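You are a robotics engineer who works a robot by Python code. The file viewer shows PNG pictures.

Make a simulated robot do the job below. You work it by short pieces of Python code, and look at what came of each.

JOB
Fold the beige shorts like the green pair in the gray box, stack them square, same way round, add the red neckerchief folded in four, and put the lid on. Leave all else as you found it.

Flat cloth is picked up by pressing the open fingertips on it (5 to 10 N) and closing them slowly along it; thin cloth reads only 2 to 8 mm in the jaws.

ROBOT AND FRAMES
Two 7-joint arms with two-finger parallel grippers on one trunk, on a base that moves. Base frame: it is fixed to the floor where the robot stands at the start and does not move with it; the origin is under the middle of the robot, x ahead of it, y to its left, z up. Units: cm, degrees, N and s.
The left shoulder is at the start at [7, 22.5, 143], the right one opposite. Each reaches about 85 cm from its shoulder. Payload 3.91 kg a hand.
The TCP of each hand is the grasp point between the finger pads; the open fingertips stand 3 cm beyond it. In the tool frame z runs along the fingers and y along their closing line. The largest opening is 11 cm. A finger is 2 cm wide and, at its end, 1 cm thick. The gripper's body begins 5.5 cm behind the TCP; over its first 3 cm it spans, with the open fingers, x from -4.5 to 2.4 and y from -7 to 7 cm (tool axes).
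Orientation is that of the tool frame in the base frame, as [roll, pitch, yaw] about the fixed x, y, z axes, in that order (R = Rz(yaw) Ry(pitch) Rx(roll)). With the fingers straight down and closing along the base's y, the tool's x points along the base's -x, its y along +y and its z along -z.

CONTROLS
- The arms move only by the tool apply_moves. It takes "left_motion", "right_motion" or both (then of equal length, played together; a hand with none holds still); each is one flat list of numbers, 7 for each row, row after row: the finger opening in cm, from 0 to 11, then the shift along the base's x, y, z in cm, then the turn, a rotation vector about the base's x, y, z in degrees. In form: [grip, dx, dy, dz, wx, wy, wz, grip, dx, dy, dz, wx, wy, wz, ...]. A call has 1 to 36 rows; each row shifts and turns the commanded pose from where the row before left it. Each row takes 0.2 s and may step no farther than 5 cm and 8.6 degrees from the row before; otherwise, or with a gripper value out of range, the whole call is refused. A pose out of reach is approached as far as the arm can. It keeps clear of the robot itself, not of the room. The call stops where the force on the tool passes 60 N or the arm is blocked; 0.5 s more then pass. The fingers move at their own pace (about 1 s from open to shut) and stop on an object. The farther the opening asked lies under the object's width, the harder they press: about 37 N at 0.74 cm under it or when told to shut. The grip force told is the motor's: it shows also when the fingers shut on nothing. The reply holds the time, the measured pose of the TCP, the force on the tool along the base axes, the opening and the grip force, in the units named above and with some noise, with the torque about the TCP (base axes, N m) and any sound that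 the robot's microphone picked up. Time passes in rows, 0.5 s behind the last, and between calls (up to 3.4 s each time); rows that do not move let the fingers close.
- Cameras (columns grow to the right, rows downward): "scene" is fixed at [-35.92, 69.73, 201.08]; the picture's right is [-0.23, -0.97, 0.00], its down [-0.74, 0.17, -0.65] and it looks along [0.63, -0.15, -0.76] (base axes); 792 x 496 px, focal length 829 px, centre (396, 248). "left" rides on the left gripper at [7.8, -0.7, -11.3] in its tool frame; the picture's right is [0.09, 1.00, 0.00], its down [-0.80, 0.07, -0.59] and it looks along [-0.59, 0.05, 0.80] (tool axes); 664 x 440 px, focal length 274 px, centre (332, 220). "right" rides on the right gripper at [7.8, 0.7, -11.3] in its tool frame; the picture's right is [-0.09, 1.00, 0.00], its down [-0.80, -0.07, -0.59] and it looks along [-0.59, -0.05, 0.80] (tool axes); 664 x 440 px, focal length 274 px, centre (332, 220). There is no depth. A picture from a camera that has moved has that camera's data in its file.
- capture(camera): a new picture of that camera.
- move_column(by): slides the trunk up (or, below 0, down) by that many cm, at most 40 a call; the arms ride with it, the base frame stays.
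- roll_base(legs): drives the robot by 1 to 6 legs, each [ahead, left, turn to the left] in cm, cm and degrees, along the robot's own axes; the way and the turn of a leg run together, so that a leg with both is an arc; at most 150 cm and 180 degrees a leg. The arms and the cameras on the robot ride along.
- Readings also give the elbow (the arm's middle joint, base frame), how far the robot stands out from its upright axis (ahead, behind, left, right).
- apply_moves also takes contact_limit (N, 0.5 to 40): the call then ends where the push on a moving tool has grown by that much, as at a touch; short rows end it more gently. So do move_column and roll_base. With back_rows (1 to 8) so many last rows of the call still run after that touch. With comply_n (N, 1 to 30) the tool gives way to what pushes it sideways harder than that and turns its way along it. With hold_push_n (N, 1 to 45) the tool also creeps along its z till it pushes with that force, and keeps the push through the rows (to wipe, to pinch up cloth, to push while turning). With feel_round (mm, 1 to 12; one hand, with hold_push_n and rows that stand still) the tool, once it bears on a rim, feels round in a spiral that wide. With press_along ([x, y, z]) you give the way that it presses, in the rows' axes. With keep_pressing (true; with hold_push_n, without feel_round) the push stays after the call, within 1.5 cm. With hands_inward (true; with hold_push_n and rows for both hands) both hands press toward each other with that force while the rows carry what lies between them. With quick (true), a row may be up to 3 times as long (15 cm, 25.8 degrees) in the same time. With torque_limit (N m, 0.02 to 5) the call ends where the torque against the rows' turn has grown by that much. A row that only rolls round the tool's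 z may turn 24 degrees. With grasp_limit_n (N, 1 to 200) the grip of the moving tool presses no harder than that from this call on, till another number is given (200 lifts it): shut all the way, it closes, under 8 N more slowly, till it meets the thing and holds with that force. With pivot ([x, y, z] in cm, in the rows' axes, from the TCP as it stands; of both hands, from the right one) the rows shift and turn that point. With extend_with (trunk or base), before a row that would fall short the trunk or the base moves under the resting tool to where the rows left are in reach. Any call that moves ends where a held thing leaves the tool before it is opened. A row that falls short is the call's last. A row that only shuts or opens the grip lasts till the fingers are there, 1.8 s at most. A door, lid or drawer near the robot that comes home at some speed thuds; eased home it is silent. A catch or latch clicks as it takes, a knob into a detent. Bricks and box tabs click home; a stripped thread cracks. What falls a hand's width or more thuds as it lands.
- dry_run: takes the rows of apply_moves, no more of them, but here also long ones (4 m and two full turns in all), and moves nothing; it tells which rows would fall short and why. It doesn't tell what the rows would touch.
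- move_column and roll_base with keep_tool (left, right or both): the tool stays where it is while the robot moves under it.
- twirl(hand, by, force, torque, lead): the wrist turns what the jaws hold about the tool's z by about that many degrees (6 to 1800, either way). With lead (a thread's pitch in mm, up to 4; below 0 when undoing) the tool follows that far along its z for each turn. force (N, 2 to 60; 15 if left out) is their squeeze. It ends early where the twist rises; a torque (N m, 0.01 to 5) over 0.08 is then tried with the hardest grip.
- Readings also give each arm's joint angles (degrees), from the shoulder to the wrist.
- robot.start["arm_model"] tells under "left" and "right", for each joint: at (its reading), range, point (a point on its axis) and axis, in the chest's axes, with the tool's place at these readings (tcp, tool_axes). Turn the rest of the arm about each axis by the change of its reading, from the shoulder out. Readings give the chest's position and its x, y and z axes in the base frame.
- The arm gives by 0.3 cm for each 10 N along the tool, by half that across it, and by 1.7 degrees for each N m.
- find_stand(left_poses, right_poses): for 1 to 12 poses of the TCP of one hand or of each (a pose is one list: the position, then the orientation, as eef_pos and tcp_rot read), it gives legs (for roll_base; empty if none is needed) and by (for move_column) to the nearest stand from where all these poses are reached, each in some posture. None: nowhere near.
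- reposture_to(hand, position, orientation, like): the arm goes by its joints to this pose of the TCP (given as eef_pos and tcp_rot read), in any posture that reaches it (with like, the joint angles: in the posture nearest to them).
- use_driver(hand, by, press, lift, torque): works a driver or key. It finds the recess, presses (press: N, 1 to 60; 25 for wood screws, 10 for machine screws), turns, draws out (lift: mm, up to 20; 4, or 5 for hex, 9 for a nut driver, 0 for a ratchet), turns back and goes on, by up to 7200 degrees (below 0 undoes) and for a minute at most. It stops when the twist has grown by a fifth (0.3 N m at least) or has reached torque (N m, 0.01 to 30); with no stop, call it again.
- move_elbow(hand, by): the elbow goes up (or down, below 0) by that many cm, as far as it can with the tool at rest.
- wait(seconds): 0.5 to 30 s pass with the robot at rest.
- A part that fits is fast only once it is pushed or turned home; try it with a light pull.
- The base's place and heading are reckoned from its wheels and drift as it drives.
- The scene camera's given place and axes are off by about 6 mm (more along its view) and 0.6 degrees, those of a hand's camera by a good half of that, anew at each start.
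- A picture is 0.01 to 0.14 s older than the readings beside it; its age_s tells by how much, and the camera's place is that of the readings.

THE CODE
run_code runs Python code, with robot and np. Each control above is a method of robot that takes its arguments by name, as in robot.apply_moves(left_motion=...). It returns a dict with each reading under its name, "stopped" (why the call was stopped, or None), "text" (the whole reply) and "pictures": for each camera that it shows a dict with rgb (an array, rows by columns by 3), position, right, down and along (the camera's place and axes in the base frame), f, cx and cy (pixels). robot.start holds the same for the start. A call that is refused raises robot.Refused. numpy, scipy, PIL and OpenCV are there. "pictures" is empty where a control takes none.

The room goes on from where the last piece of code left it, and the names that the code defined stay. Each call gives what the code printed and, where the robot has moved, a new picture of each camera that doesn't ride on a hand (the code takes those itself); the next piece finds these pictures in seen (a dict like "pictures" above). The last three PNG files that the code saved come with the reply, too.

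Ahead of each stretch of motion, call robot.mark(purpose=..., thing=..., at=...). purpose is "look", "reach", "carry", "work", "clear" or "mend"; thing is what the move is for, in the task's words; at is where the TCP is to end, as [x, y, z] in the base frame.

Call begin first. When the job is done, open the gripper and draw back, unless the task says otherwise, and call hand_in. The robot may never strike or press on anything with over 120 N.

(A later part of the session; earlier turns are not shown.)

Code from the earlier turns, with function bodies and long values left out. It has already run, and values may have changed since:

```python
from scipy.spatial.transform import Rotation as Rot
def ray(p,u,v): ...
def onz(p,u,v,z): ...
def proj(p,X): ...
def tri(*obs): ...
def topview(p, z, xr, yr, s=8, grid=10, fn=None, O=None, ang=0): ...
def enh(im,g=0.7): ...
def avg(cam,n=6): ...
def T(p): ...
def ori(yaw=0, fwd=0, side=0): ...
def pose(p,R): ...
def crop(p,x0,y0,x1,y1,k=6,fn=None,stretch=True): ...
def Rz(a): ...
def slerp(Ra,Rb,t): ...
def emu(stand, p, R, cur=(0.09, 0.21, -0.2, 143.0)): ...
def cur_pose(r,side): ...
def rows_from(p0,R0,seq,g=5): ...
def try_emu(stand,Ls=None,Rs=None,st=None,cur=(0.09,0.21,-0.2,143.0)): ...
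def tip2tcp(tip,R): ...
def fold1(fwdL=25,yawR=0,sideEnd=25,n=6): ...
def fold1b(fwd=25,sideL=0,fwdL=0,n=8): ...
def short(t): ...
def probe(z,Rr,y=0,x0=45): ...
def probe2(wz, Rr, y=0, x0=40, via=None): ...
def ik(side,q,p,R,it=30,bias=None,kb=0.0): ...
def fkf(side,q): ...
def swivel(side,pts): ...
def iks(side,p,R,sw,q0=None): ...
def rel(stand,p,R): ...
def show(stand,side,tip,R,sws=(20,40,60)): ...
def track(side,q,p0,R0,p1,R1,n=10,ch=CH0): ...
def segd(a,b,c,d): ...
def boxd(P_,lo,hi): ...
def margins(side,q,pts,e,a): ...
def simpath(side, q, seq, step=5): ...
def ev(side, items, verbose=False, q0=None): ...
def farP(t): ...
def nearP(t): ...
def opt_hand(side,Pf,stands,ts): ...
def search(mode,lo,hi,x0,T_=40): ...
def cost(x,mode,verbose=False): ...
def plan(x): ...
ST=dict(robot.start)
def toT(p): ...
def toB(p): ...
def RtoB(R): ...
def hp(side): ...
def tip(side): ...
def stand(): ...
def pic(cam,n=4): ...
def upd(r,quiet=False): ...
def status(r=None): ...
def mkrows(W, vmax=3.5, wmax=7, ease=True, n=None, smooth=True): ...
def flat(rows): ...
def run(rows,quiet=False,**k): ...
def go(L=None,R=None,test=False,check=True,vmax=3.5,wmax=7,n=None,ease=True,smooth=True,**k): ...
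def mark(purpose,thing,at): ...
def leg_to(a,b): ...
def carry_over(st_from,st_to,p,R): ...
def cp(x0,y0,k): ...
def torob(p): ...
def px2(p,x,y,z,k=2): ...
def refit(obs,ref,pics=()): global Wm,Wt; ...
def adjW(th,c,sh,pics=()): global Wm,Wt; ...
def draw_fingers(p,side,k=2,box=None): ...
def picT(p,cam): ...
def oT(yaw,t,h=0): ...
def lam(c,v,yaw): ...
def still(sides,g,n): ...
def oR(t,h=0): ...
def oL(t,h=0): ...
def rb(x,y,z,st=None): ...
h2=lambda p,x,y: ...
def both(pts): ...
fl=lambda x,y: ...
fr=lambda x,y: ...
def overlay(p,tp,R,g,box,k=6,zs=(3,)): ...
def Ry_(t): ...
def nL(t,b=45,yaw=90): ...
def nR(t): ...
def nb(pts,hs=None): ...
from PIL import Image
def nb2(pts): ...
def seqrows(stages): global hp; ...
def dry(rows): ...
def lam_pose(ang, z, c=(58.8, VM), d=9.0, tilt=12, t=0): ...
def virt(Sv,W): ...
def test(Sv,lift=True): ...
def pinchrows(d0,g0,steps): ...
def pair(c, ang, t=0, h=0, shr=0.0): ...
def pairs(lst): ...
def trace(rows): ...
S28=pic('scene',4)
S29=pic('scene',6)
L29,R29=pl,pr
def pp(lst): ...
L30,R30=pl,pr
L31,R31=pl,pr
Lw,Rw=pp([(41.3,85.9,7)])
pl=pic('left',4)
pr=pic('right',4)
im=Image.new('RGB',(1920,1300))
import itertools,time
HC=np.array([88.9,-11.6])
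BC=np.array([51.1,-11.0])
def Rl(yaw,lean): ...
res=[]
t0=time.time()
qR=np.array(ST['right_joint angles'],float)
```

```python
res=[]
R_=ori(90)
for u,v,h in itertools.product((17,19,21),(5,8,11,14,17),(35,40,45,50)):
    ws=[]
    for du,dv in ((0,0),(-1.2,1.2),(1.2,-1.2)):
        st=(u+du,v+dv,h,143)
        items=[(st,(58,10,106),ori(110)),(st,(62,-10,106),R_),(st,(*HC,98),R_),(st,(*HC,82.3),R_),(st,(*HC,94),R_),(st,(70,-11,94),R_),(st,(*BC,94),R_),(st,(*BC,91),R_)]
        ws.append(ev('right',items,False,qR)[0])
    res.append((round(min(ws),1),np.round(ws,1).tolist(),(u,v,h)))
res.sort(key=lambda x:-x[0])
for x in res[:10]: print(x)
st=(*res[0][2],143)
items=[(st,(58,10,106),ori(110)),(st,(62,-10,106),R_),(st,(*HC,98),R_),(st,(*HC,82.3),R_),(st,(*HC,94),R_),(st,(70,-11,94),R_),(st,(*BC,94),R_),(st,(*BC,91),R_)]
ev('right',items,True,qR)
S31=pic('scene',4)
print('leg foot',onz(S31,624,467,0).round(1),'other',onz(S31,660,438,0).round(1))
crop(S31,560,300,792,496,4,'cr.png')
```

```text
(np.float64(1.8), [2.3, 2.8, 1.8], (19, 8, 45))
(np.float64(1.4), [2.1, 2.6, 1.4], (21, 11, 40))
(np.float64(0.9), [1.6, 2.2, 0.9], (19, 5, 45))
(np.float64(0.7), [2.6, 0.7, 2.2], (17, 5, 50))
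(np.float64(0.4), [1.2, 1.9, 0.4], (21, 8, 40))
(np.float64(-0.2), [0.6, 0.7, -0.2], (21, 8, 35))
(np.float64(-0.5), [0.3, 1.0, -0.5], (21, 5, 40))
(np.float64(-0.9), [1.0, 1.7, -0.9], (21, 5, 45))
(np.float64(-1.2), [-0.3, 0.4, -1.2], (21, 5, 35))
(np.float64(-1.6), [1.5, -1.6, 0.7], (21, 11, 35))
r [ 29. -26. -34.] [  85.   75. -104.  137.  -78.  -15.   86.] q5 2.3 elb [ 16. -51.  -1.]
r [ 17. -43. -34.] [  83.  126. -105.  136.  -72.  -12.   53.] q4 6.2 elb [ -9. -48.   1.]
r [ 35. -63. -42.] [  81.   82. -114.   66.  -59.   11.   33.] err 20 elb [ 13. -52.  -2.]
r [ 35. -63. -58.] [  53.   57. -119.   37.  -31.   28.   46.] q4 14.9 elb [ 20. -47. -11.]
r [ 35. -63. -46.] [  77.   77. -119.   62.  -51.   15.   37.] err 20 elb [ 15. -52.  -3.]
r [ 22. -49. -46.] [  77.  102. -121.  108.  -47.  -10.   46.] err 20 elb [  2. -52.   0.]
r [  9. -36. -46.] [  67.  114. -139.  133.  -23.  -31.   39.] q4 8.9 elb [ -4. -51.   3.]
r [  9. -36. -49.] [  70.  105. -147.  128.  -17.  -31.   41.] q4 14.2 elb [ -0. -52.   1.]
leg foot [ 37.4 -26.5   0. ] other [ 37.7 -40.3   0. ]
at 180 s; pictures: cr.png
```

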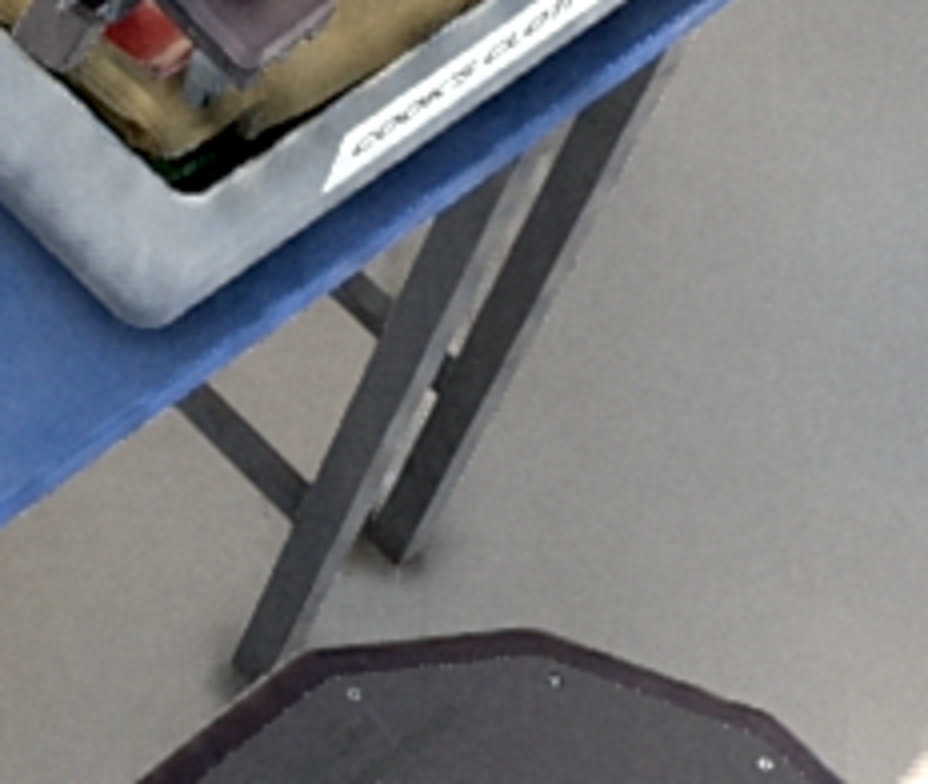

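```python
Sl=(19.5,9,43,143)
s0=stand(); PR_=(61,-15,104)
def arc(f):
    lg=leg_to(s0,Sl); th=np.radians(lg[2]*f)
    V=np.array([[np.sin(th),-(1-np.cos(th))],[1-np.cos(th),np.sin(th)]])/th; d=V@np.array(lg[:2])*f
    p=Rz(s0[2])[:2,:2]@d+s0[:2]; return (p[0],p[1],s0[2]+lg[2]*f,143)
sts=[arc(f) for f in np.linspace(0.001,1,7)]
print([round(float(np.hypot(s[0]-37.4,s[1]+26.5)),1) for s in sts])
Rr_=oT(90,12)
items=[(sts[0],(43,-16.4,96),ori(90,8))]+[(s,PR_,Rr_) for s in sts]+[(Sl,(80,-12,100),ori(90)),(Sl,(*HC,82.3),ori(90)),(Sl,(*HC,94),ori(90)),(Sl,(*BC,94),ori(90)),(Sl,(*BC,91),ori(90))]
ev('right',items,True,qR)
Lw=[((41.3,1.7,90),None,4),((42,2.5,97),Ry_(7)@ori(-90,20),4),((43,4,104),Ry_(5)@ori(-90,42),4)]
Rw=[((41.5,-16.4,90),None,4),((47,-16,98),Ry_(9)@ori(90,8),4.5),(PR_,Rr_,5)]
go(L=Lw,R=Rw,test=True,vmax=3)
```

```text
[36.4, 34.9, 34.2, 34.3, 35.4, 37.3, 39.8]
r [ 37.  -8. -44.] [  73.   35. -105.  106.  -61.  -17.   67.] q5 18.5 elb [ 31. -38.  -8.]
r [ 54.  -6. -36.] [  85.   19. -102.   80.  -70.  -13.   60.] q5 10.1 elb [ 35. -31.  -3.]
r [ 50. -15. -36.] [  85.   36. -102.   98.  -71.  -17.   67.] q5 9.2 elb [ 32. -39.  -3.]
r [ 44. -23. -36.] [  85.   54. -104.  112.  -71.  -21.   71.] q5 9.4 elb [ 26. -46.  -2.]
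r [ 38. -30. -36.] [  84.   73. -106.  124.  -69.  -25.   70.] q5 11.1 elb [ 17. -51.  -2.]
r [ 30. -36. -36.] [  83.   95. -108.  133.  -65.  -28.   62.] q4 8.6 elb [  6. -53.  -1.]
r [ 22. -41. -36.] [  79.  119. -111.  139.  -56.  -28.   47.] q4 3.4 elb [ -6. -50.   2.]
r [ 13. -45. -36.] [  74.  142. -115.  139.  -46.  -23.   28.] q4 3.0 elb [-15. -43.   5.]
r [ 30. -57. -40.] [  81.   97. -109.   93.  -63.   -0.   38.] q5 17.4 elb [  5. -53.  -0.]
r [ 36. -62. -58.] [  55.   56. -122.   37.  -30.   28.   47.] q4 15.4 elb [ 21. -47. -11.]
r [ 36. -62. -46.] [  80.   75. -123.   63.  -50.   16.   37.] err 20 elb [ 16. -51.  -3.]
r [  9. -36. -46.] [  72.  116. -141.  133.  -26.  -32.   36.] q4 9.1 elb [ -5. -50.   2.]
r [  9. -36. -49.] [  72.  106. -147.  128.  -18.  -31.   39.] err 2.1 elb [ -1. -52.   1.]
DRY 12 rows: every row is in reach
at 180 s; pictures: scene
```

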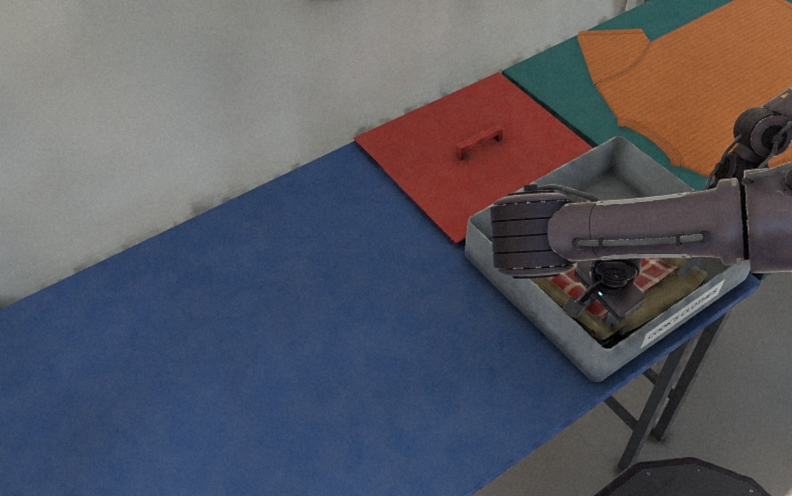

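```python
PR_=(63,-14,104); Rr_=oT(90,10)
Rw=[((41.5,-16.4,90),None,4),((47,-16,98),Ry_(9)@ori(90,8),4.5),(PR_,Rr_,5)]
mark('clear','red neckerchief',tip2tcp(PR_,Rr_))
r=go(L=Lw,R=Rw,vmax=3)
L32=pic('left',6); R32=pic('right',6); S32=pic('scene',6)
Image.fromarray(L32['rgb']).resize((1328,880),Image.BICUBIC).save('l2.png'); Image.fromarray(R32['rgb']).resize((1328,880),Image.BICUBIC).save('r2.png')
a=topview(R32,84.4,(30,72),(-34,12),s=16,grid=5); b=topview(S32,84.4,(30,72),(-34,12),s=16,grid=5)
Image.fromarray(np.hstack([a,b])).save('tv.png')
```

```text
t 183.8 stopped: None stand [ 5.600e+00 -8.700e+00  1.000e-01  1.429e+02]
  left tip [ 43.15   4.05 104.  ] F [-0.4  0.7  0.7] gap 4.03 gf 0.1 q [78, 72, -111, 119, -31, 11, 39]
  right tip [ 63.03 -13.9  104.07] F [-0.8 -0.1 -0.1] gap 4.92 gf 0.0 q [85, 15, -101, 71, -72, -9, 57]
   ["left joints allow a turn about the tool's z of: [210.0, -130.0]", "right joints allow a turn about the tool's z of: [120.0, -250.0]"]
at 184 s; pictures: scene, l2.png, r2.png, tv.png
```

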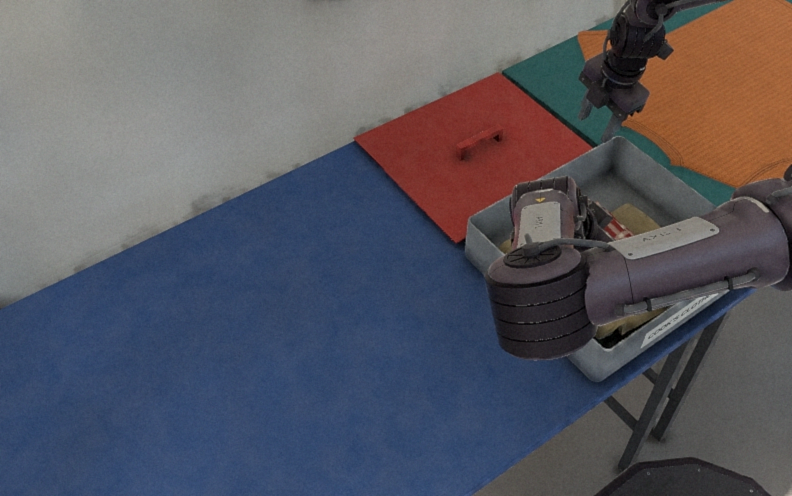

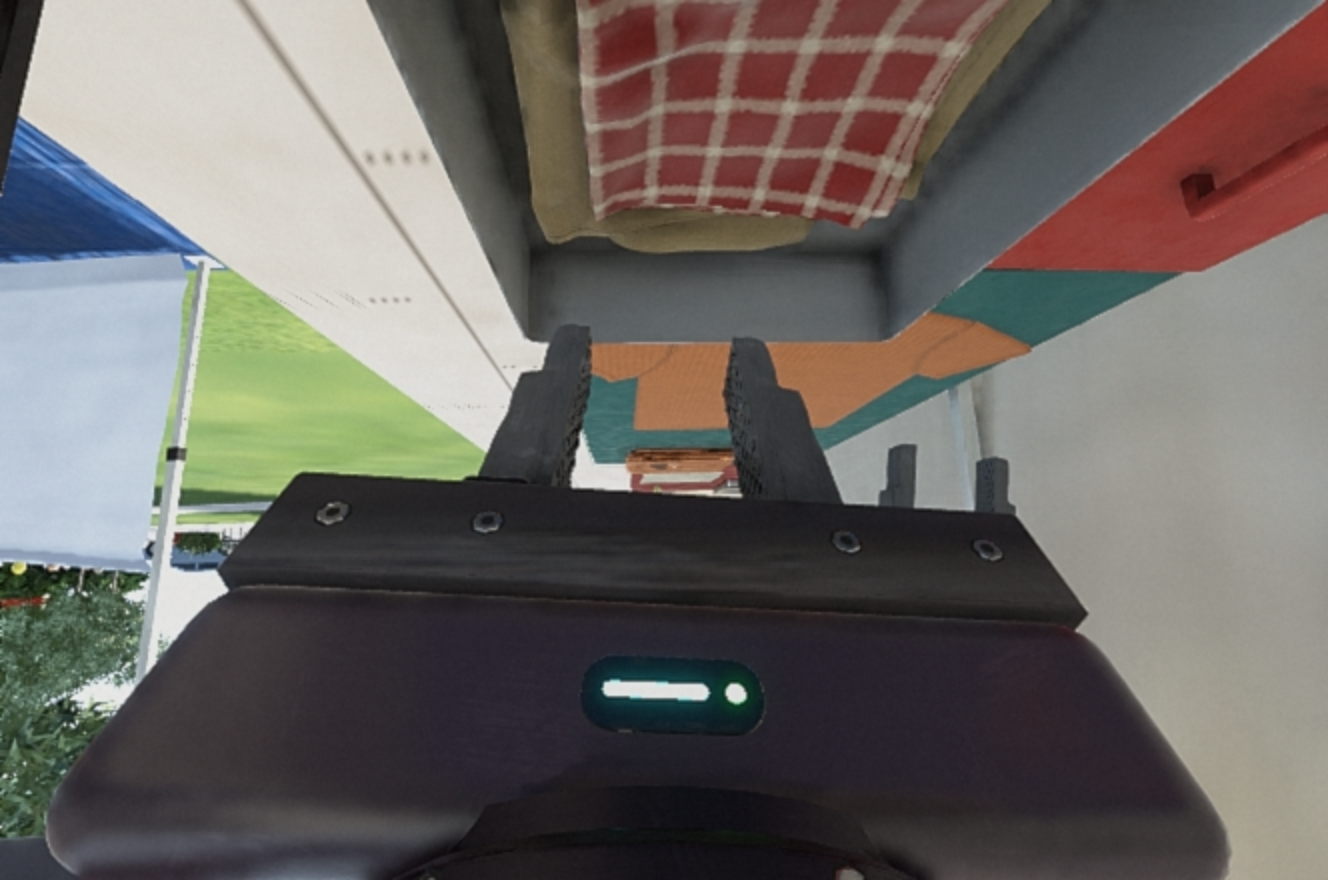

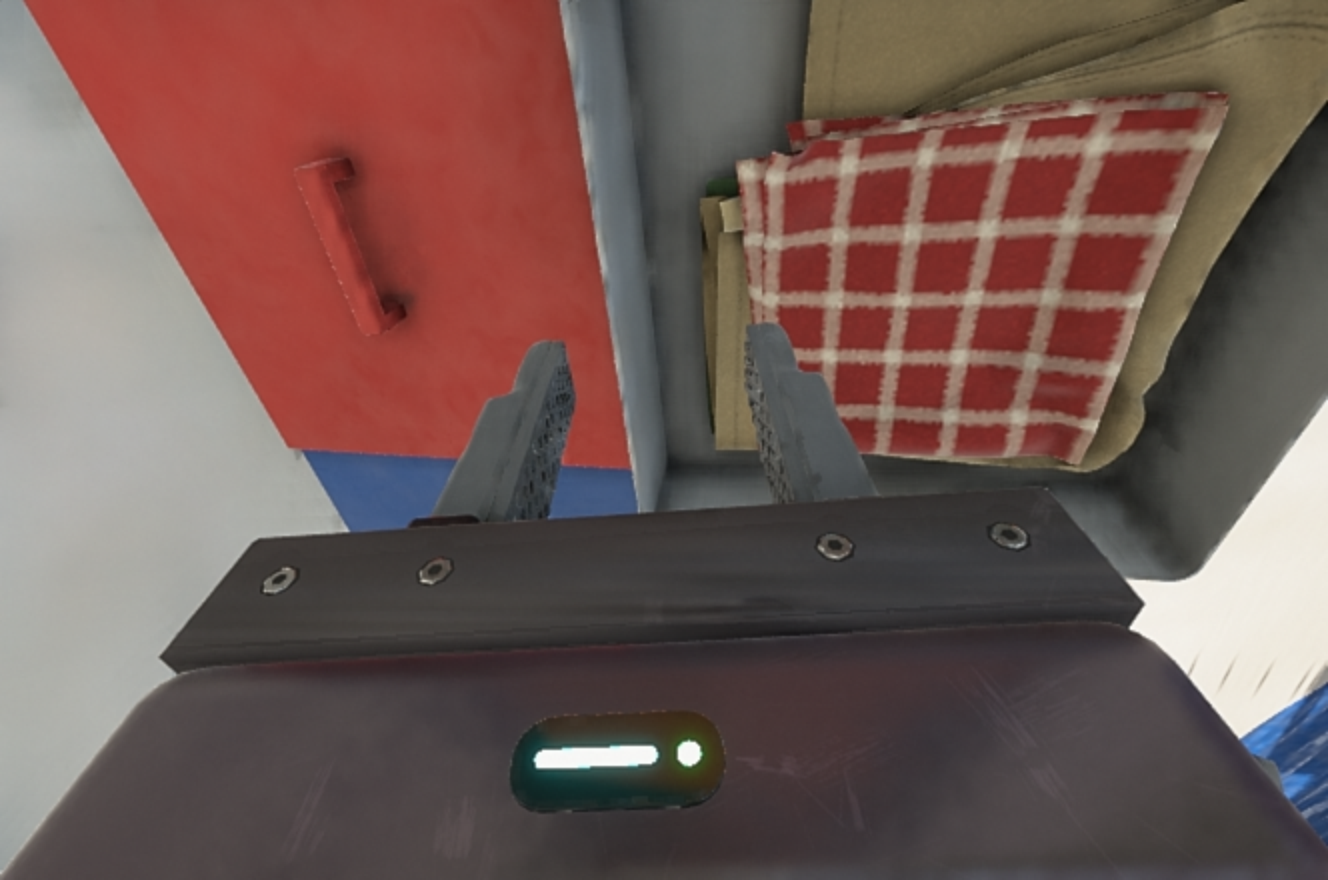

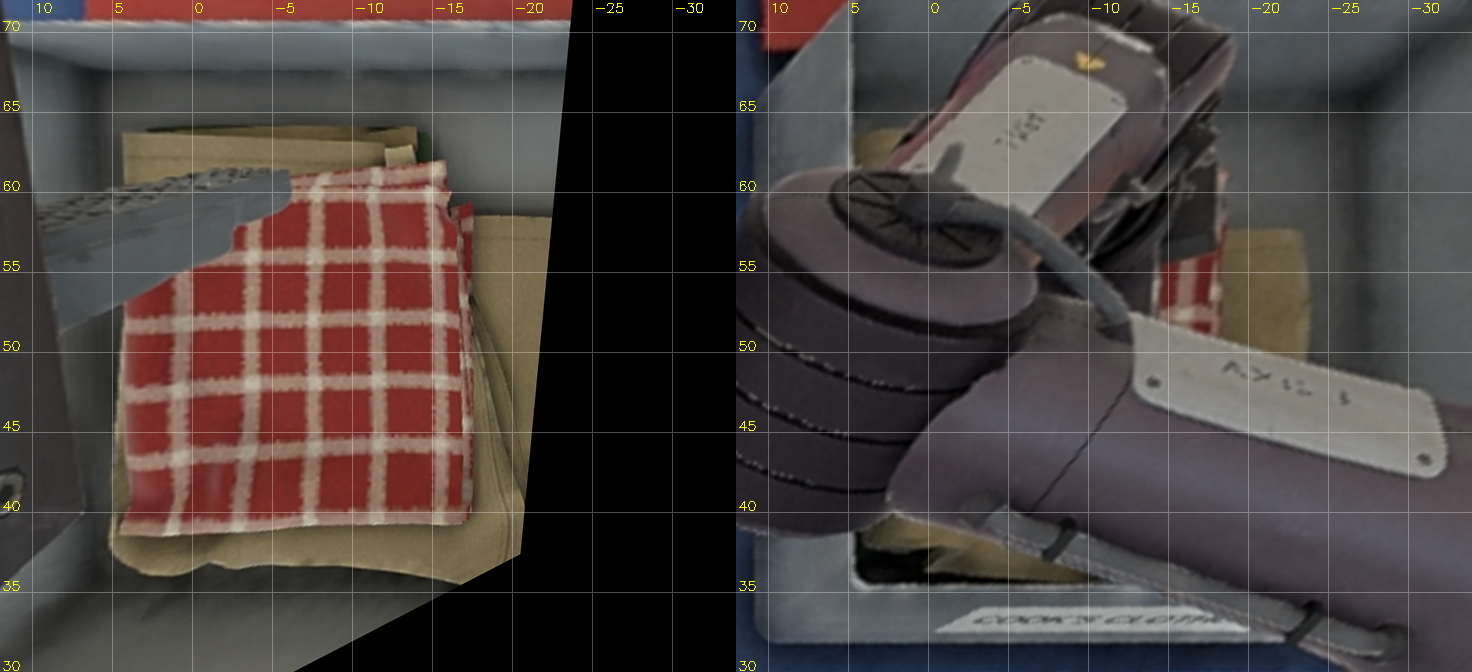

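```python
print('far right corner',tri(h2(R32,738,162),h2(L32,887,215),(R31,722-664,165)))
print('waist corner',tri(h2(R32,722,200),h2(L32,915,196)))
from scipy.ndimage import map_coordinates,gaussian_filter1d
def prof(p,z,axis,pos,span,w=1.6,step=0.02):
    # edge at axis('u'/'v')=pos, averaged along span; returns positions of the strongest colour steps
    t=np.arange(-w,w,step); s=np.linspace(*span,25)
    T_,S_=np.meshgrid(t,s,indexing='ij')
    W=np.stack([pos+T_,S_,np.full_like(T_,z)],-1) if axis=='u' else np.stack([S_,pos+T_,np.full_like(T_,z)],-1)
    uv=proj(p,W); H,Wd=p['rgb'].shape[:2]
    if uv[...,0].min()<0 or uv[...,1].min()<0 or uv[...,0].max()>Wd-1 or uv[...,1].max()>H-1: return None
    c=np.stack([map_coordinates(p['rgb'][...,k].astype(float),[uv[...,1],uv[...,0]],order=1).mean(1) for k in range(3)],-1)
    g=np.linalg.norm(gaussian_filter1d(c,2.5,axis=0,order=1),axis=1)
    pk=[i for i in range(1,len(g)-1) if g[i]>=g[i-1] and g[i]>g[i+1] and g[i]>0.35*g.max()]
    return [(round(float(pos+t[i]),2),round(float(g[i]),1)) for i in pk]
ims=[]
for p in (L29,R29,L30,R30,L32,R32):
    ims.append(topview(p,90,(30,72),(-35,13),s=12,grid=5))
Image.fromarray(np.vstack([np.hstack(ims[:3]),np.hstack(ims[3:])])).save('tv.png')
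ims=[]
for p in (L29,R29,S32,R30,L32,R32):
    ims.append(topview(p,81.3,(68,110),(-35,13),s=12,grid=5))
Image.fromarray(np.vstack([np.hstack(ims[:3]),np.hstack(ims[3:])])).save('tv2.png')
```

```text
far right corner (array([ 61.98, -16.1 ,  85.76]), [0.18, 0.18, 0.28])
waist corner (array([ 62.89, -14.01,  85.42]), [0.16, 0.16])
at 184 s; pictures: tv.png, tv2.png
```

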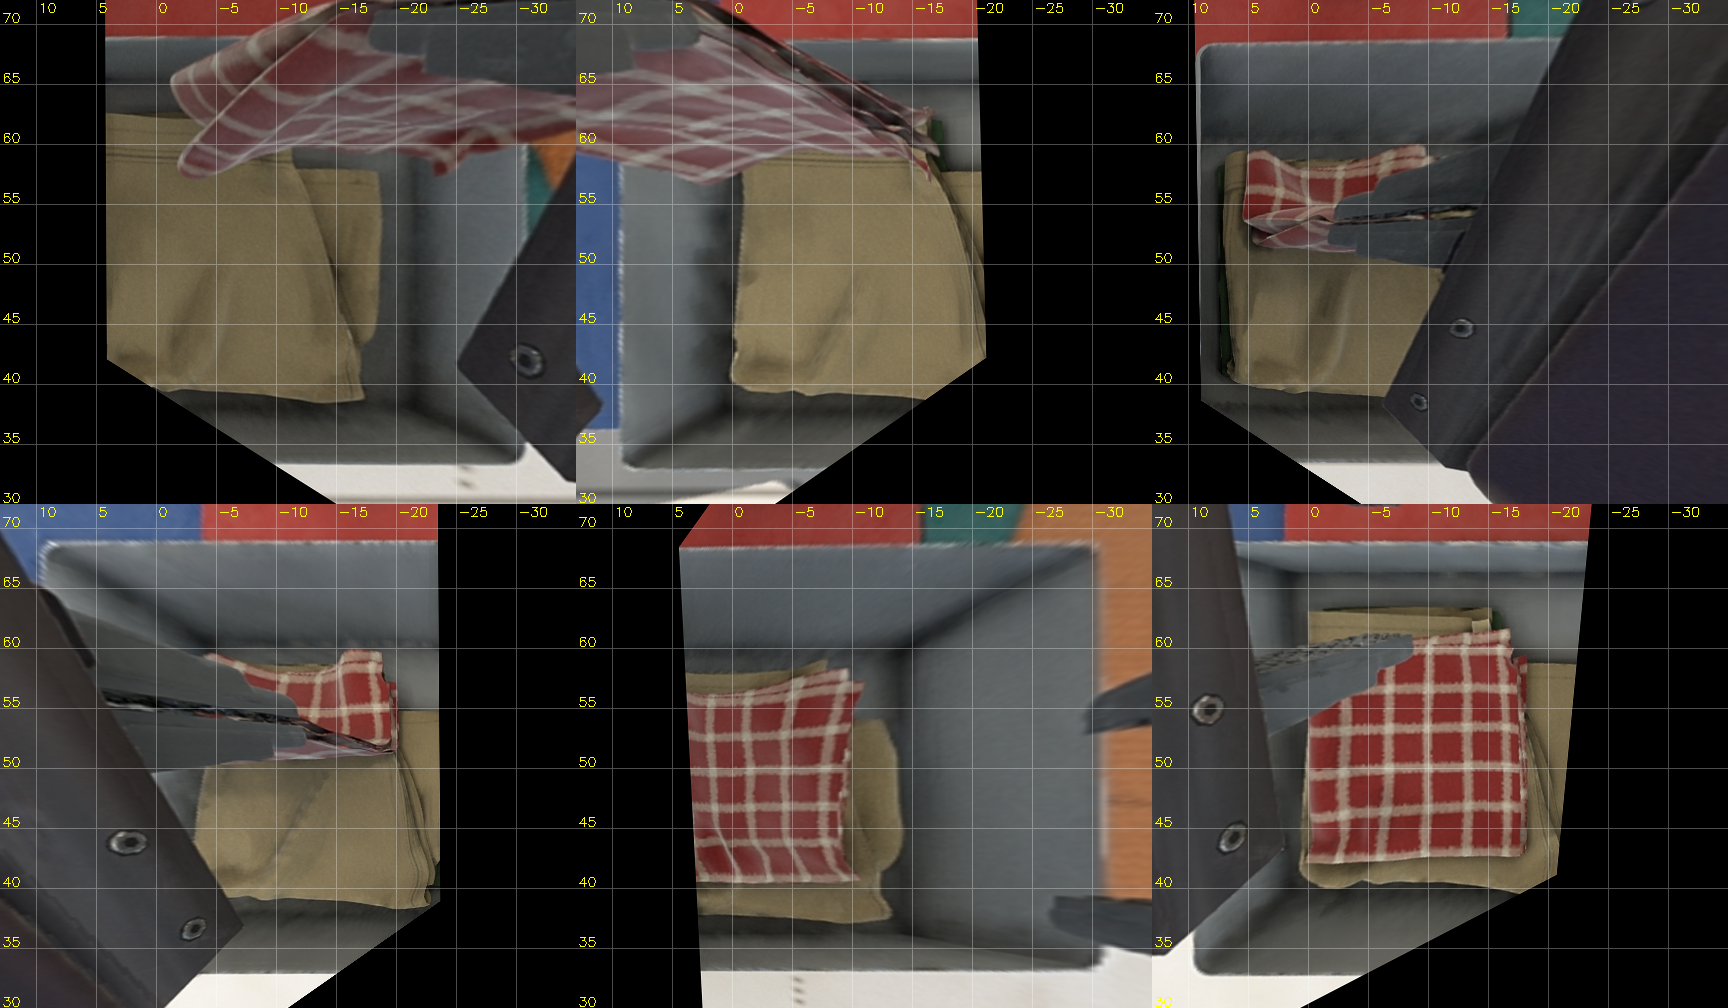

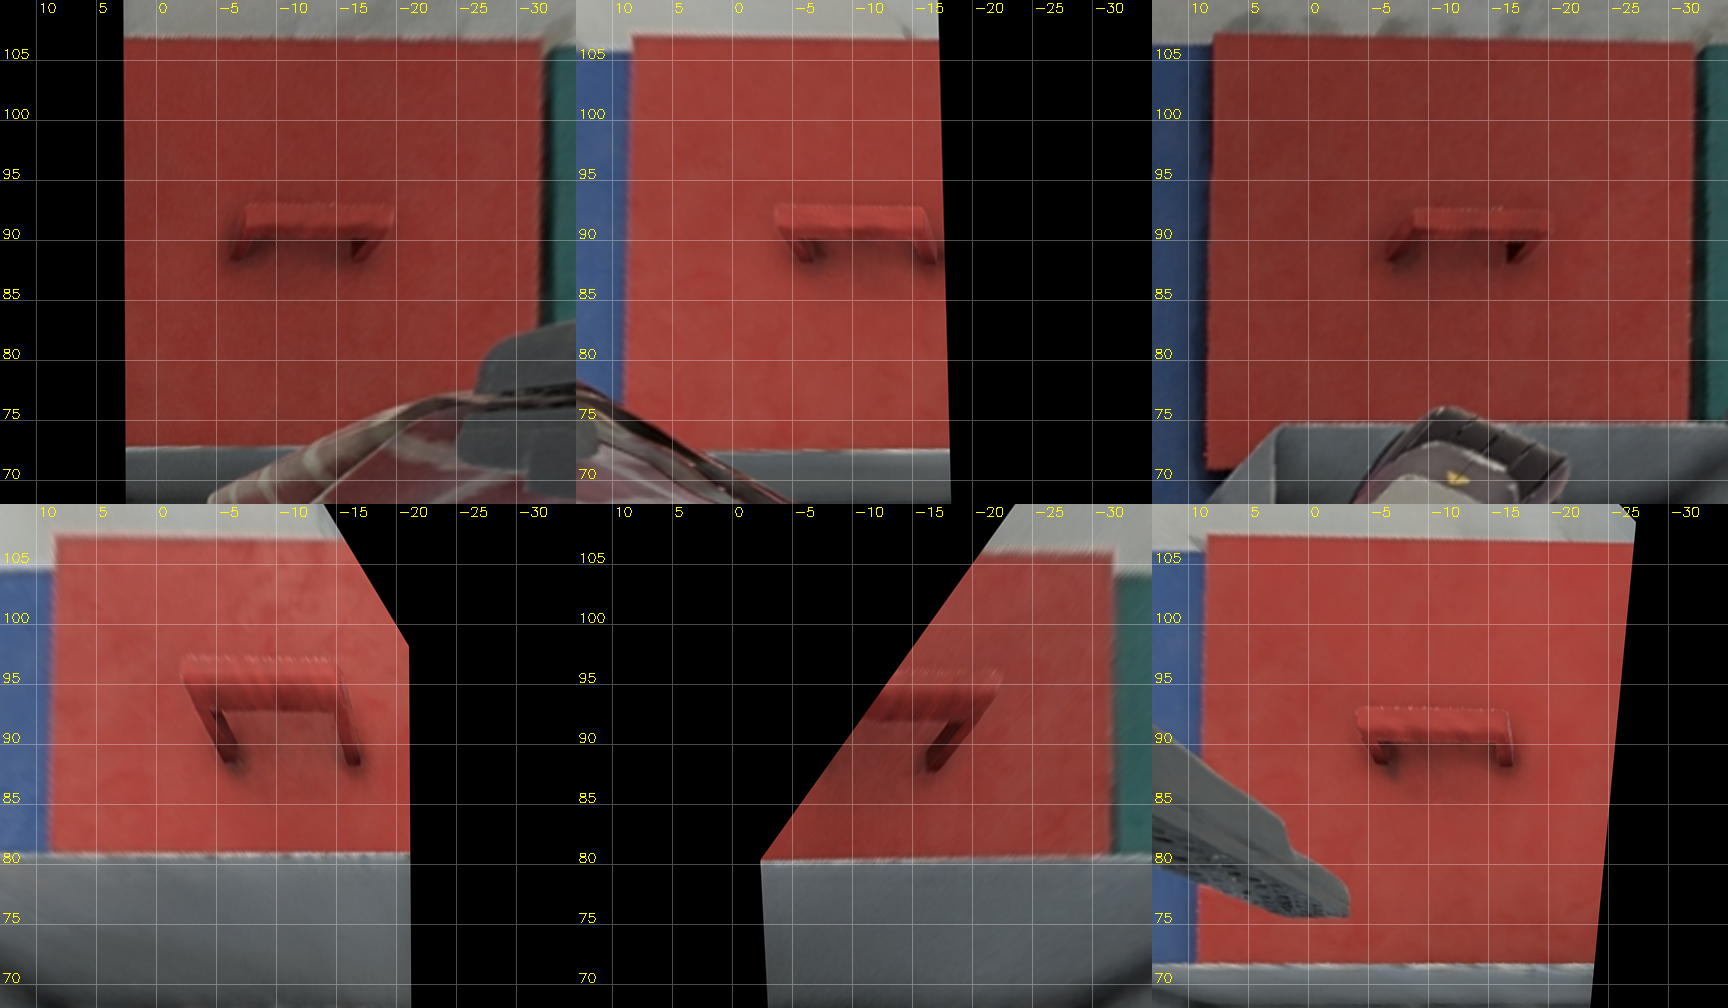

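```python
lg=leg_to(stand(),Sl); print(lg)
mark('reach','lid',(*HC,85.3))
r=robot.roll_base(legs=[lg],keep_tool='right'); upd(r)
print(r['text'][:200]); print(hp('right')[1].round(3))
L33=pic('left',6); R33=pic('right',6); S33=pic('scene',6)
im=Image.new('RGB',(1328,440)); im.paste(Image.fromarray(L33['rgb']),(0,0)); im.paste(Image.fromarray(R33['rgb']),(664,0)); im.save('st.png')
ims=[topview(p,90,(30,72),(-35,13),s=12,grid=5) for p in (L33,R33,S33)]+[topview(p,81.3,(68,110),(-35,13),s=12,grid=5) for p in (L33,R33,S33)]
Image.fromarray(np.vstack([np.hstack(ims[:3]),np.hstack(ims[3:])])).save('tv.png')
```

```text
[19.87, 11.62, 42.87]
t 190.2 stopped: None stand [ 19.    8.4  40.6 142.9]
  left tip [ 39.67  42.97 104.02] F [-0.7  0.4 -0.5] gap 4.03 gf 0.0 q [80, 71, -114, 118, -30, 11, 39]
  right tip [ 62.05 -15.78 104.11] F [-1.1  0.6  0.6] gap 4.92 gf 0.1 q [78, 136, -112, 136, -54, -20, 35]
clock: 190.2
left_eef_pos: [18.02, 54.27, 106.23]
left_tcp_rot: [173.4, 42.0, 150.0]
left_contact_force: [-0.8, 0.1, -0.5]
left_torque: [-0.09, 0.04, 0.11]
left_finger_gap: 4.03
left_grasp_force: 0.0

[[-0.041 -0.984  0.172]
 [-0.999  0.041 -0.007]
 [ 0.    -0.172 -0.985]]
at 190 s; pictures: scene, st.png, tv.png
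```

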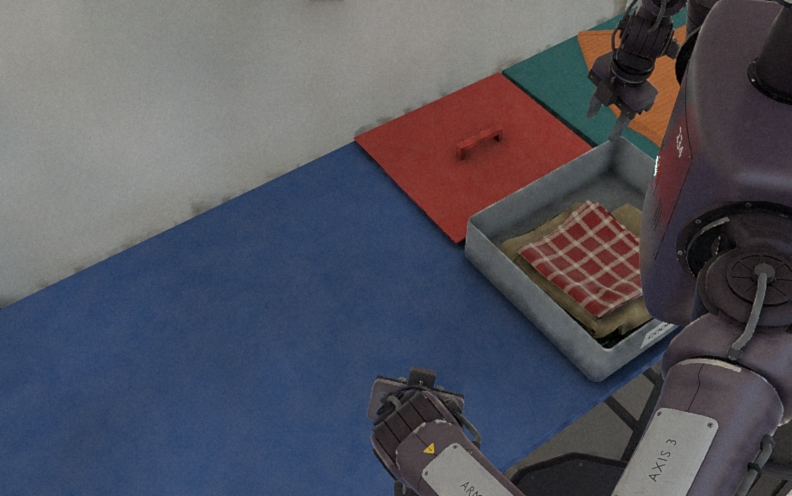

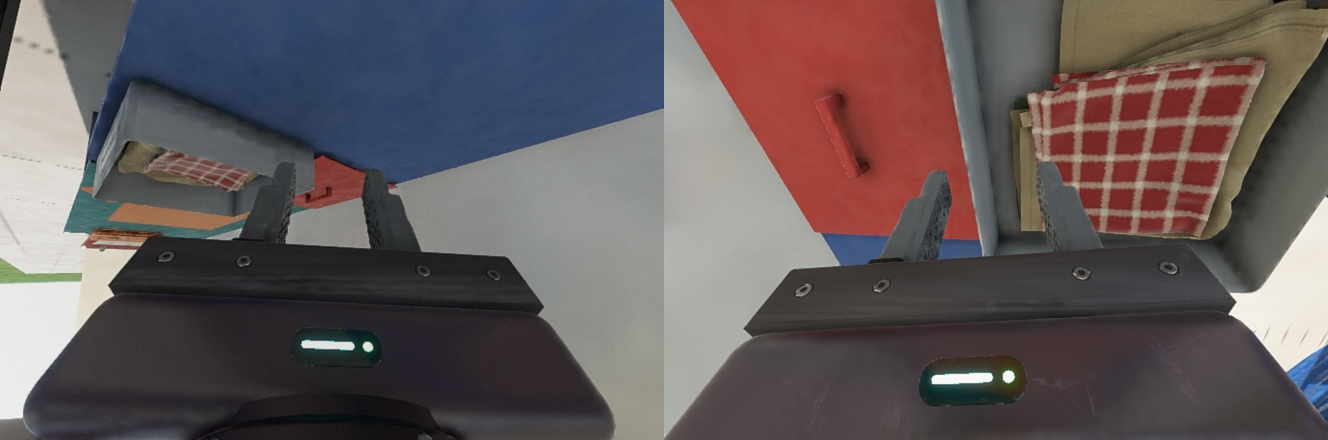

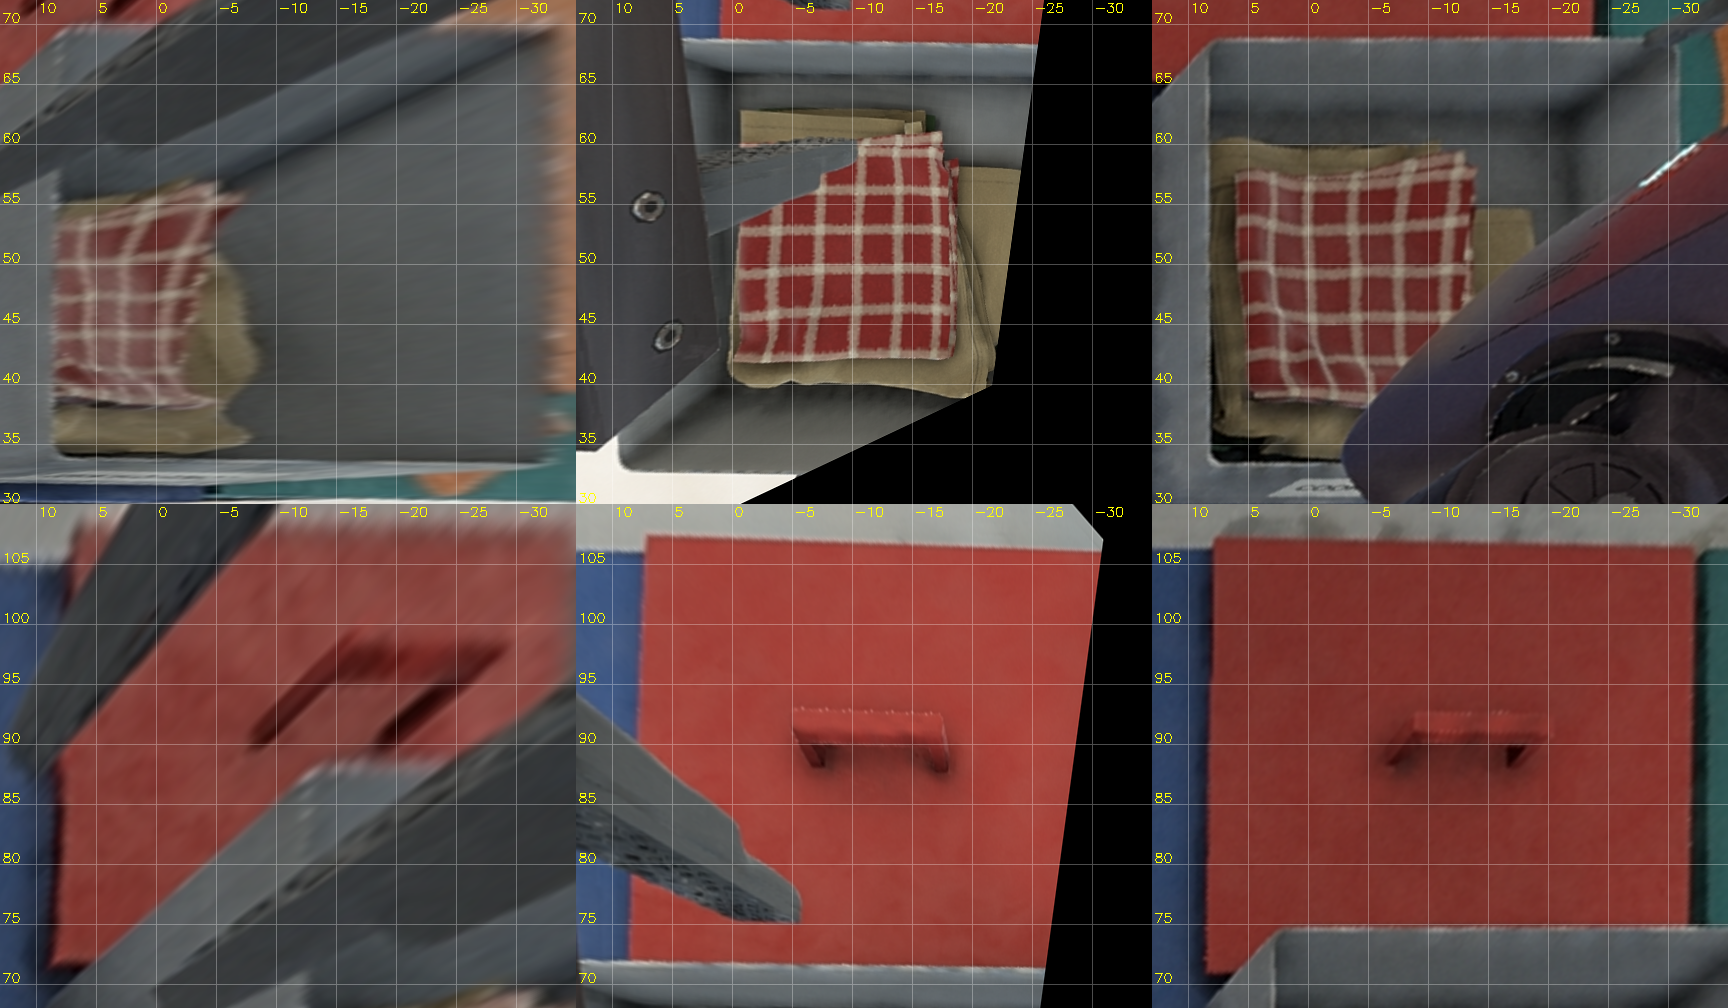

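```python
HC=np.array([88.4,-12.3]); BC=np.array([50.5,-11.2]); oH=ori(88.2); oB=ori(89.4)
Rw=[((80,-13,102),oH,5),((*HC,95),oH,5),((*HC,82.2),oH,5),((*HC,93),oH,0),((70,-11.6,94.5),oB,0),((*BC,94),oB,0),((*BC,90.6),oB,0)]
go(R=Rw,test=True,vmax=4.5,ease=False)
mark('reach','lid',(*HC,85.3))
r=go(R=[((78,-13,103),oT(89,3),5),((87.5,-12.3,99),oH,5)],vmax=3)
R34=pic('right',8); S34=pic('scene',4)
Image.fromarray(R34['rgb']).resize((1328,880),Image.BICUBIC).save('r2.png')
```

```text
DRY 26 rows: every row is in reach
t 193.5 stopped: None stand [ 19.    8.4  40.6 142.9]
  left tip [ 39.76  42.9  104.04] F [-1.1  0.   0.1] gap 4.03 gf 0.0 q [80, 72, -114, 119, -30, 11, 39]
  right tip [ 87.52 -12.31  98.98] F [-1.1  0.9  0.7] gap 4.92 gf 0.1 q [77, 82, -104, 71, -63, 7, 33]
   ["right joints allow a turn about the tool's z of: [140.0, -210.0]"]
at 194 s; pictures: scene, r2.png
```

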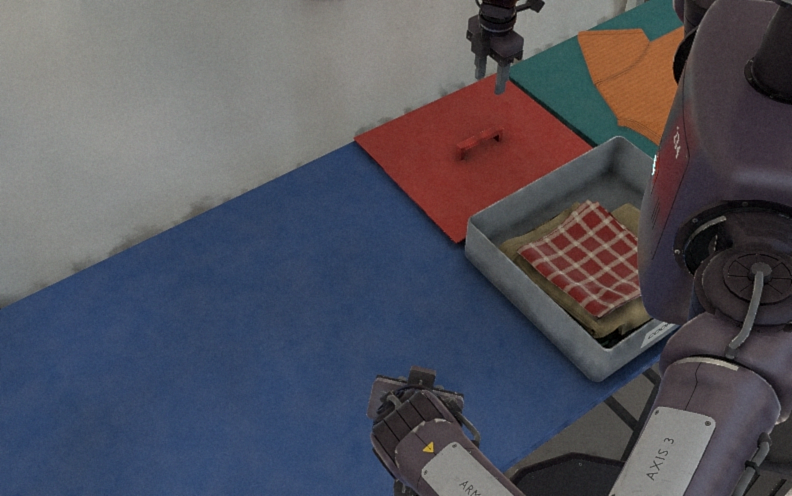

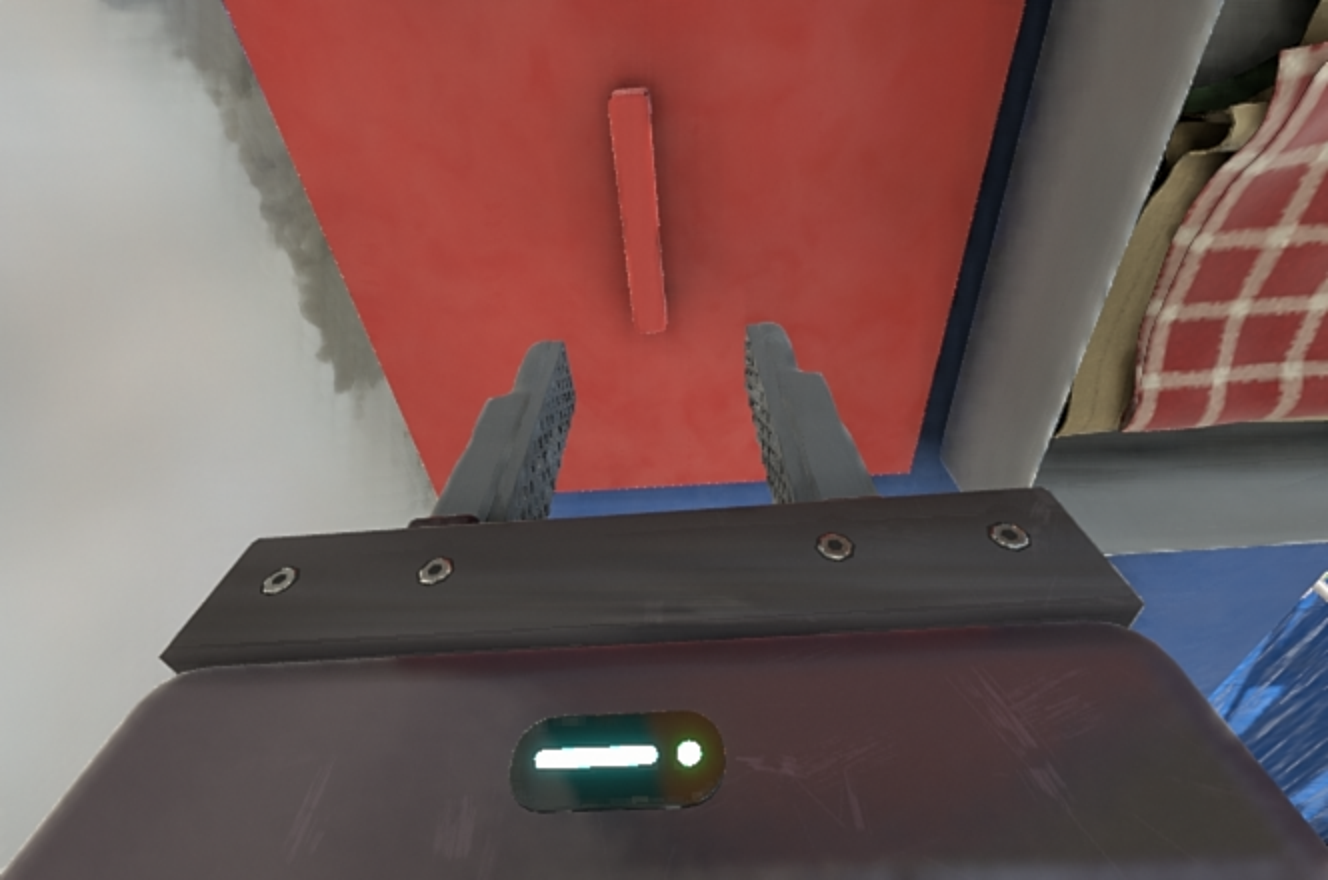

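```python
from scipy.optimize import least_squares
def edgept(p,z,axis,pos,s,sign,mode,w=1.3):
    # sign: direction (+1/-1 along axis) of the background side
    step=0.02; t=np.arange(-w,w,step); ss=np.linspace(s-0.8,s+0.8,15)
    T_,S_=np.meshgrid(t,ss,indexing='ij')
    mk=lambda a,b:np.stack([a,b,np.full_like(a,z)],-1) if axis=='u' else np.stack([b,a,np.full_like(a,z)],-1)
    uv=proj(p,mk(pos+T_,S_)); H,Wd=p['rgb'].shape[:2]
    if uv[...,0].min()<0 or uv[...,1].min()<0 or uv[...,0].max()>Wd-1 or uv[...,1].max()>H-1: return None
    c=np.stack([map_coordinates(p['rgb'][...,k].astype(float),[uv[...,1],uv[...,0]],order=1).mean(1) for k in range(3)],-1)
    g=np.linalg.norm(gaussian_filter1d(c,3,axis=0,order=1),axis=1)
    pk=[i for i in range(1,len(g)-1) if g[i]>=g[i-1] and g[i]>g[i+1] and g[i]>0.55*g.max()]
    if not pk: return None
    i=max(pk,key=lambda i:sign*t[i]) if mode=='outer' else max(pk,key=lambda i:g[i])
    return proj(p,mk(np.array(pos+t[i]),np.array(float(s)))),pos+t[i]
spec=[ # pic, cam, stand, object, edge, start position, ranges
(L29,'left','A','box','near',33.4,[(-13,-28)]),(L29,'left','A','box','right',-30.8,[(50,57)]),(L29,'left','A','box','far',68.9,[(3,-4)]),
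(L29,'left','A','lid','far',106.8,[(1,-30)]),(L29,'left','A','lid','right',-31.9,[(86,104)]),
(R29,'right','A','box','left',9.4,[(38,56)]),(R29,'right','A','box','near',33,[(6,-3)]),(R29,'right','A','box','far',68.9,[(-6,-18)]),
(R29,'right','A','lid','far',107,[(6,-15)]),(R29,'right','A','lid','left',8.7,[(80,104)]),
(L30,'left','A','box','far',68.5,[(6,-17)]),(L30,'left','A','box','near',33.4,[(-3,-11)]),
(R30,'right','A','box','far',68.9,[(6,-21)]),(R30,'right','A','box','near',32.9,[(-4,-11)]),(R30,'right','A','lid','far',107.2,[(6,-12)]),(R30,'right','A','lid','left',8.6,[(84,103)]),
(L32,'left','A','box','far',68.6,[(2,-27)]),(L32,'left','A','box','near',33.2,[(1,-27)]),(L32,'left','A','box','right',-30.7,[(42,50),(59,65)]),(L32,'left','A','lid','right',-31.6,[(84,102)]),
(R32,'right','A','box','far',68.9,[(4,-21)]),(R32,'right','A','box','near',32.8,[(6,-2)]),(R32,'right','A','lid','far',107.1,[(6,-24)]),(R32,'right','A','lid','left',8.8,[(73,77),(93,105)]),
(R33,'right','B','box','far',68.5,[(2,-23)]),(R33,'right','B','box','near',32.6,[(6,-2)]),(R33,'right','B','lid','far',106.8,[(5,-27)]),(R33,'right','B','lid','left',7.8,[(73,77),(94,105)]),
(R34,'right','B','lid','far',106.8,[(5,-17)]),(R34,'right','B','lid','near',70.5,[(6,-17)]),(R34,'right','B','lid','left',7.8,[(72,73.5),(81,94)]),(R34,'right','B','box','left',9,[(55,62)]),(R34,'right','B','boxi','far',68.1,[(5,-16)]),
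(S34,'scene','A','box','far',68.8,[(5,-27)]),(S34,'scene','A','box','right',-30.8,[(60,66)]),(S34,'scene','A','boxi','left',8.2,[(36,58)]),(S29,'scene','A','boxi','near',33.6,[(5,-14)]),(S31,'scene','A','box','right',-30.8,[(45,65)]),
(S31,'scene','A','lid','far',106.8,[(6,-30)]),(S31,'scene','A','lid','left',8.2,[(73,105)]),(S31,'scene','A','lid','right',-32,[(77,104)]),(S31,'scene','A','lid','near',70.9,[(7.3,6.5)]),
]
OB=[]
for k,(p,cam,stn,ob,e,pos,rs) in enumerate(spec):
    axis='u' if e in('near','far') else 'v'; sg={'near':-1,'far':1,'left':1,'right':-1}[e]*(-1 if ob=='boxi' else 1)
    z=81.3 if ob=='lid' else 90; vals=[]
    for a,b in rs:
        for s in np.linspace(a,b,max(2,int(abs(a-b)/3.5)+1)):
            o=edgept(p,z,axis,pos,s,sg,'max' if ob=='lid' else 'outer')
            if o: OB.append((k,o[0])); vals.append(round(float(o[1]),2))
    print(k,cam,stn,ob,e,vals)
```

```text
0 left A box near [33.36, 33.32, 33.3, 33.3, 33.28]
1 left A box right [-29.68, -30.88, -30.76]
2 left A box far [68.98, 69.04, 69.0]
3 left A lid far [106.9, 106.9, 106.86, 106.84, 106.82, 106.84, 106.78, 106.7, 106.78]
4 left A lid right [-31.86, -31.92, -31.94, -32.06, -32.1, -32.18]
5 right A box left [9.44, 9.48, 9.44, 9.46, 9.46, 9.44]
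6 right A box near [32.98, 33.02, 31.84]
7 right A box far [68.74, 68.8, 68.86, 68.88]
8 right A lid far [107.06, 107.0, 106.96, 106.92, 106.86, 106.8, 106.76]
9 right A lid left [9.02, 8.92, 8.84, 8.78, 8.66, 8.58, 8.5]
10 left A box far [68.5, 68.58, 68.64, 68.7, 68.76, 68.82, 68.88]
11 left A box near [33.48, 33.44, 33.06]
12 right A box far [68.98, 68.96, 69.0, 69.0, 69.0, 69.02, 69.02, 69.04]
13 right A box near [32.86, 32.88, 32.88]
14 right A lid far [107.38, 107.34, 107.24, 107.18, 107.12, 107.06]
15 right A lid left [9.0, 8.94, 8.84, 8.8, 8.74, 8.6]
16 left A box far [68.46, 68.54, 68.58, 68.64, 68.74, 68.74, 68.92, 68.92, 69.1]
17 left A box near [33.12, 33.12, 33.12, 33.12, 33.12, 33.12, 33.12, 33.08, 33.14]
18 left A box right [-30.62, -31.14, -30.7, -30.68, -30.48]
19 left A lid right [-31.42, -31.68, -31.6, -31.52, -31.82, -31.76]
20 right A box far [68.94, 68.94, 68.92, 68.94, 68.92, 68.94, 68.94, 68.94]
21 right A box near [32.72, 32.74]
22 right A lid far [107.44, 107.38, 107.3, 107.22, 107.14, 107.06, 106.98, 106.92, 106.84]
23 right A lid left [9.26, 9.22, 8.82, 8.76, 8.66, 8.58]
24 right B box far [68.8, 68.74, 68.7, 68.62, 68.58, 68.52, 68.44, 68.4]
25 right B box near [32.66, 32.6, 32.54]
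26 right B lid far [107.38, 107.24, 107.12, 106.98, 106.86, 106.72, 106.58, 106.46, 106.32, 106.18]
27 right B lid left [8.6, 8.44, 7.72, 7.76, 7.56, 7.36]
28 right B lid far [107.46, 107.34, 107.2, 107.04, 106.92, 106.8, 106.66]
29 right B lid near [70.86, 70.76, 70.6, 70.46, 70.34, 70.2, 70.1]
30 right B lid left [8.64, 8.62, 8.68, 8.12, 7.96, 7.78]
31 right B box left [9.26, 9.2, 9.18]
32 right B boxi far [67.74, 68.22, 67.82, 68.12, 68.08, 68.06, 67.98]
33 scene A box far [68.9, 68.92, 68.88, 68.9, 68.92, 68.94, 68.94, 68.96, 68.98, 68.9]
34 scene A box right [-31.28, -30.96]
35 scene A boxi left [8.18, 8.14, 8.16, 8.2, 8.26, 8.22, 8.24]
36 scene A boxi near [33.54, 33.5, 33.8, 33.48, 33.92, 33.52]
37 scene A box right [-31.98, -31.94, -31.0, -30.96, -30.94, -30.92]
38 scene A lid far [107.24, 107.16, 107.1, 107.02, 106.96, 106.88, 106.82, 106.74, 106.64, 106.6, 106.52]
39 scene A lid left [8.48, 8.48, 8.44, 8.38, 8.34, 8.24, 8.2, 7.94, 7.9, 7.9]
40 scene A lid right [-31.72, -31.8, -31.86, -31.94, -31.98, -32.08, -32.16, -32.2]
41 scene A lid near [70.94, 71.0]
at 194 s; pictures: none, as the robot has not moved
```

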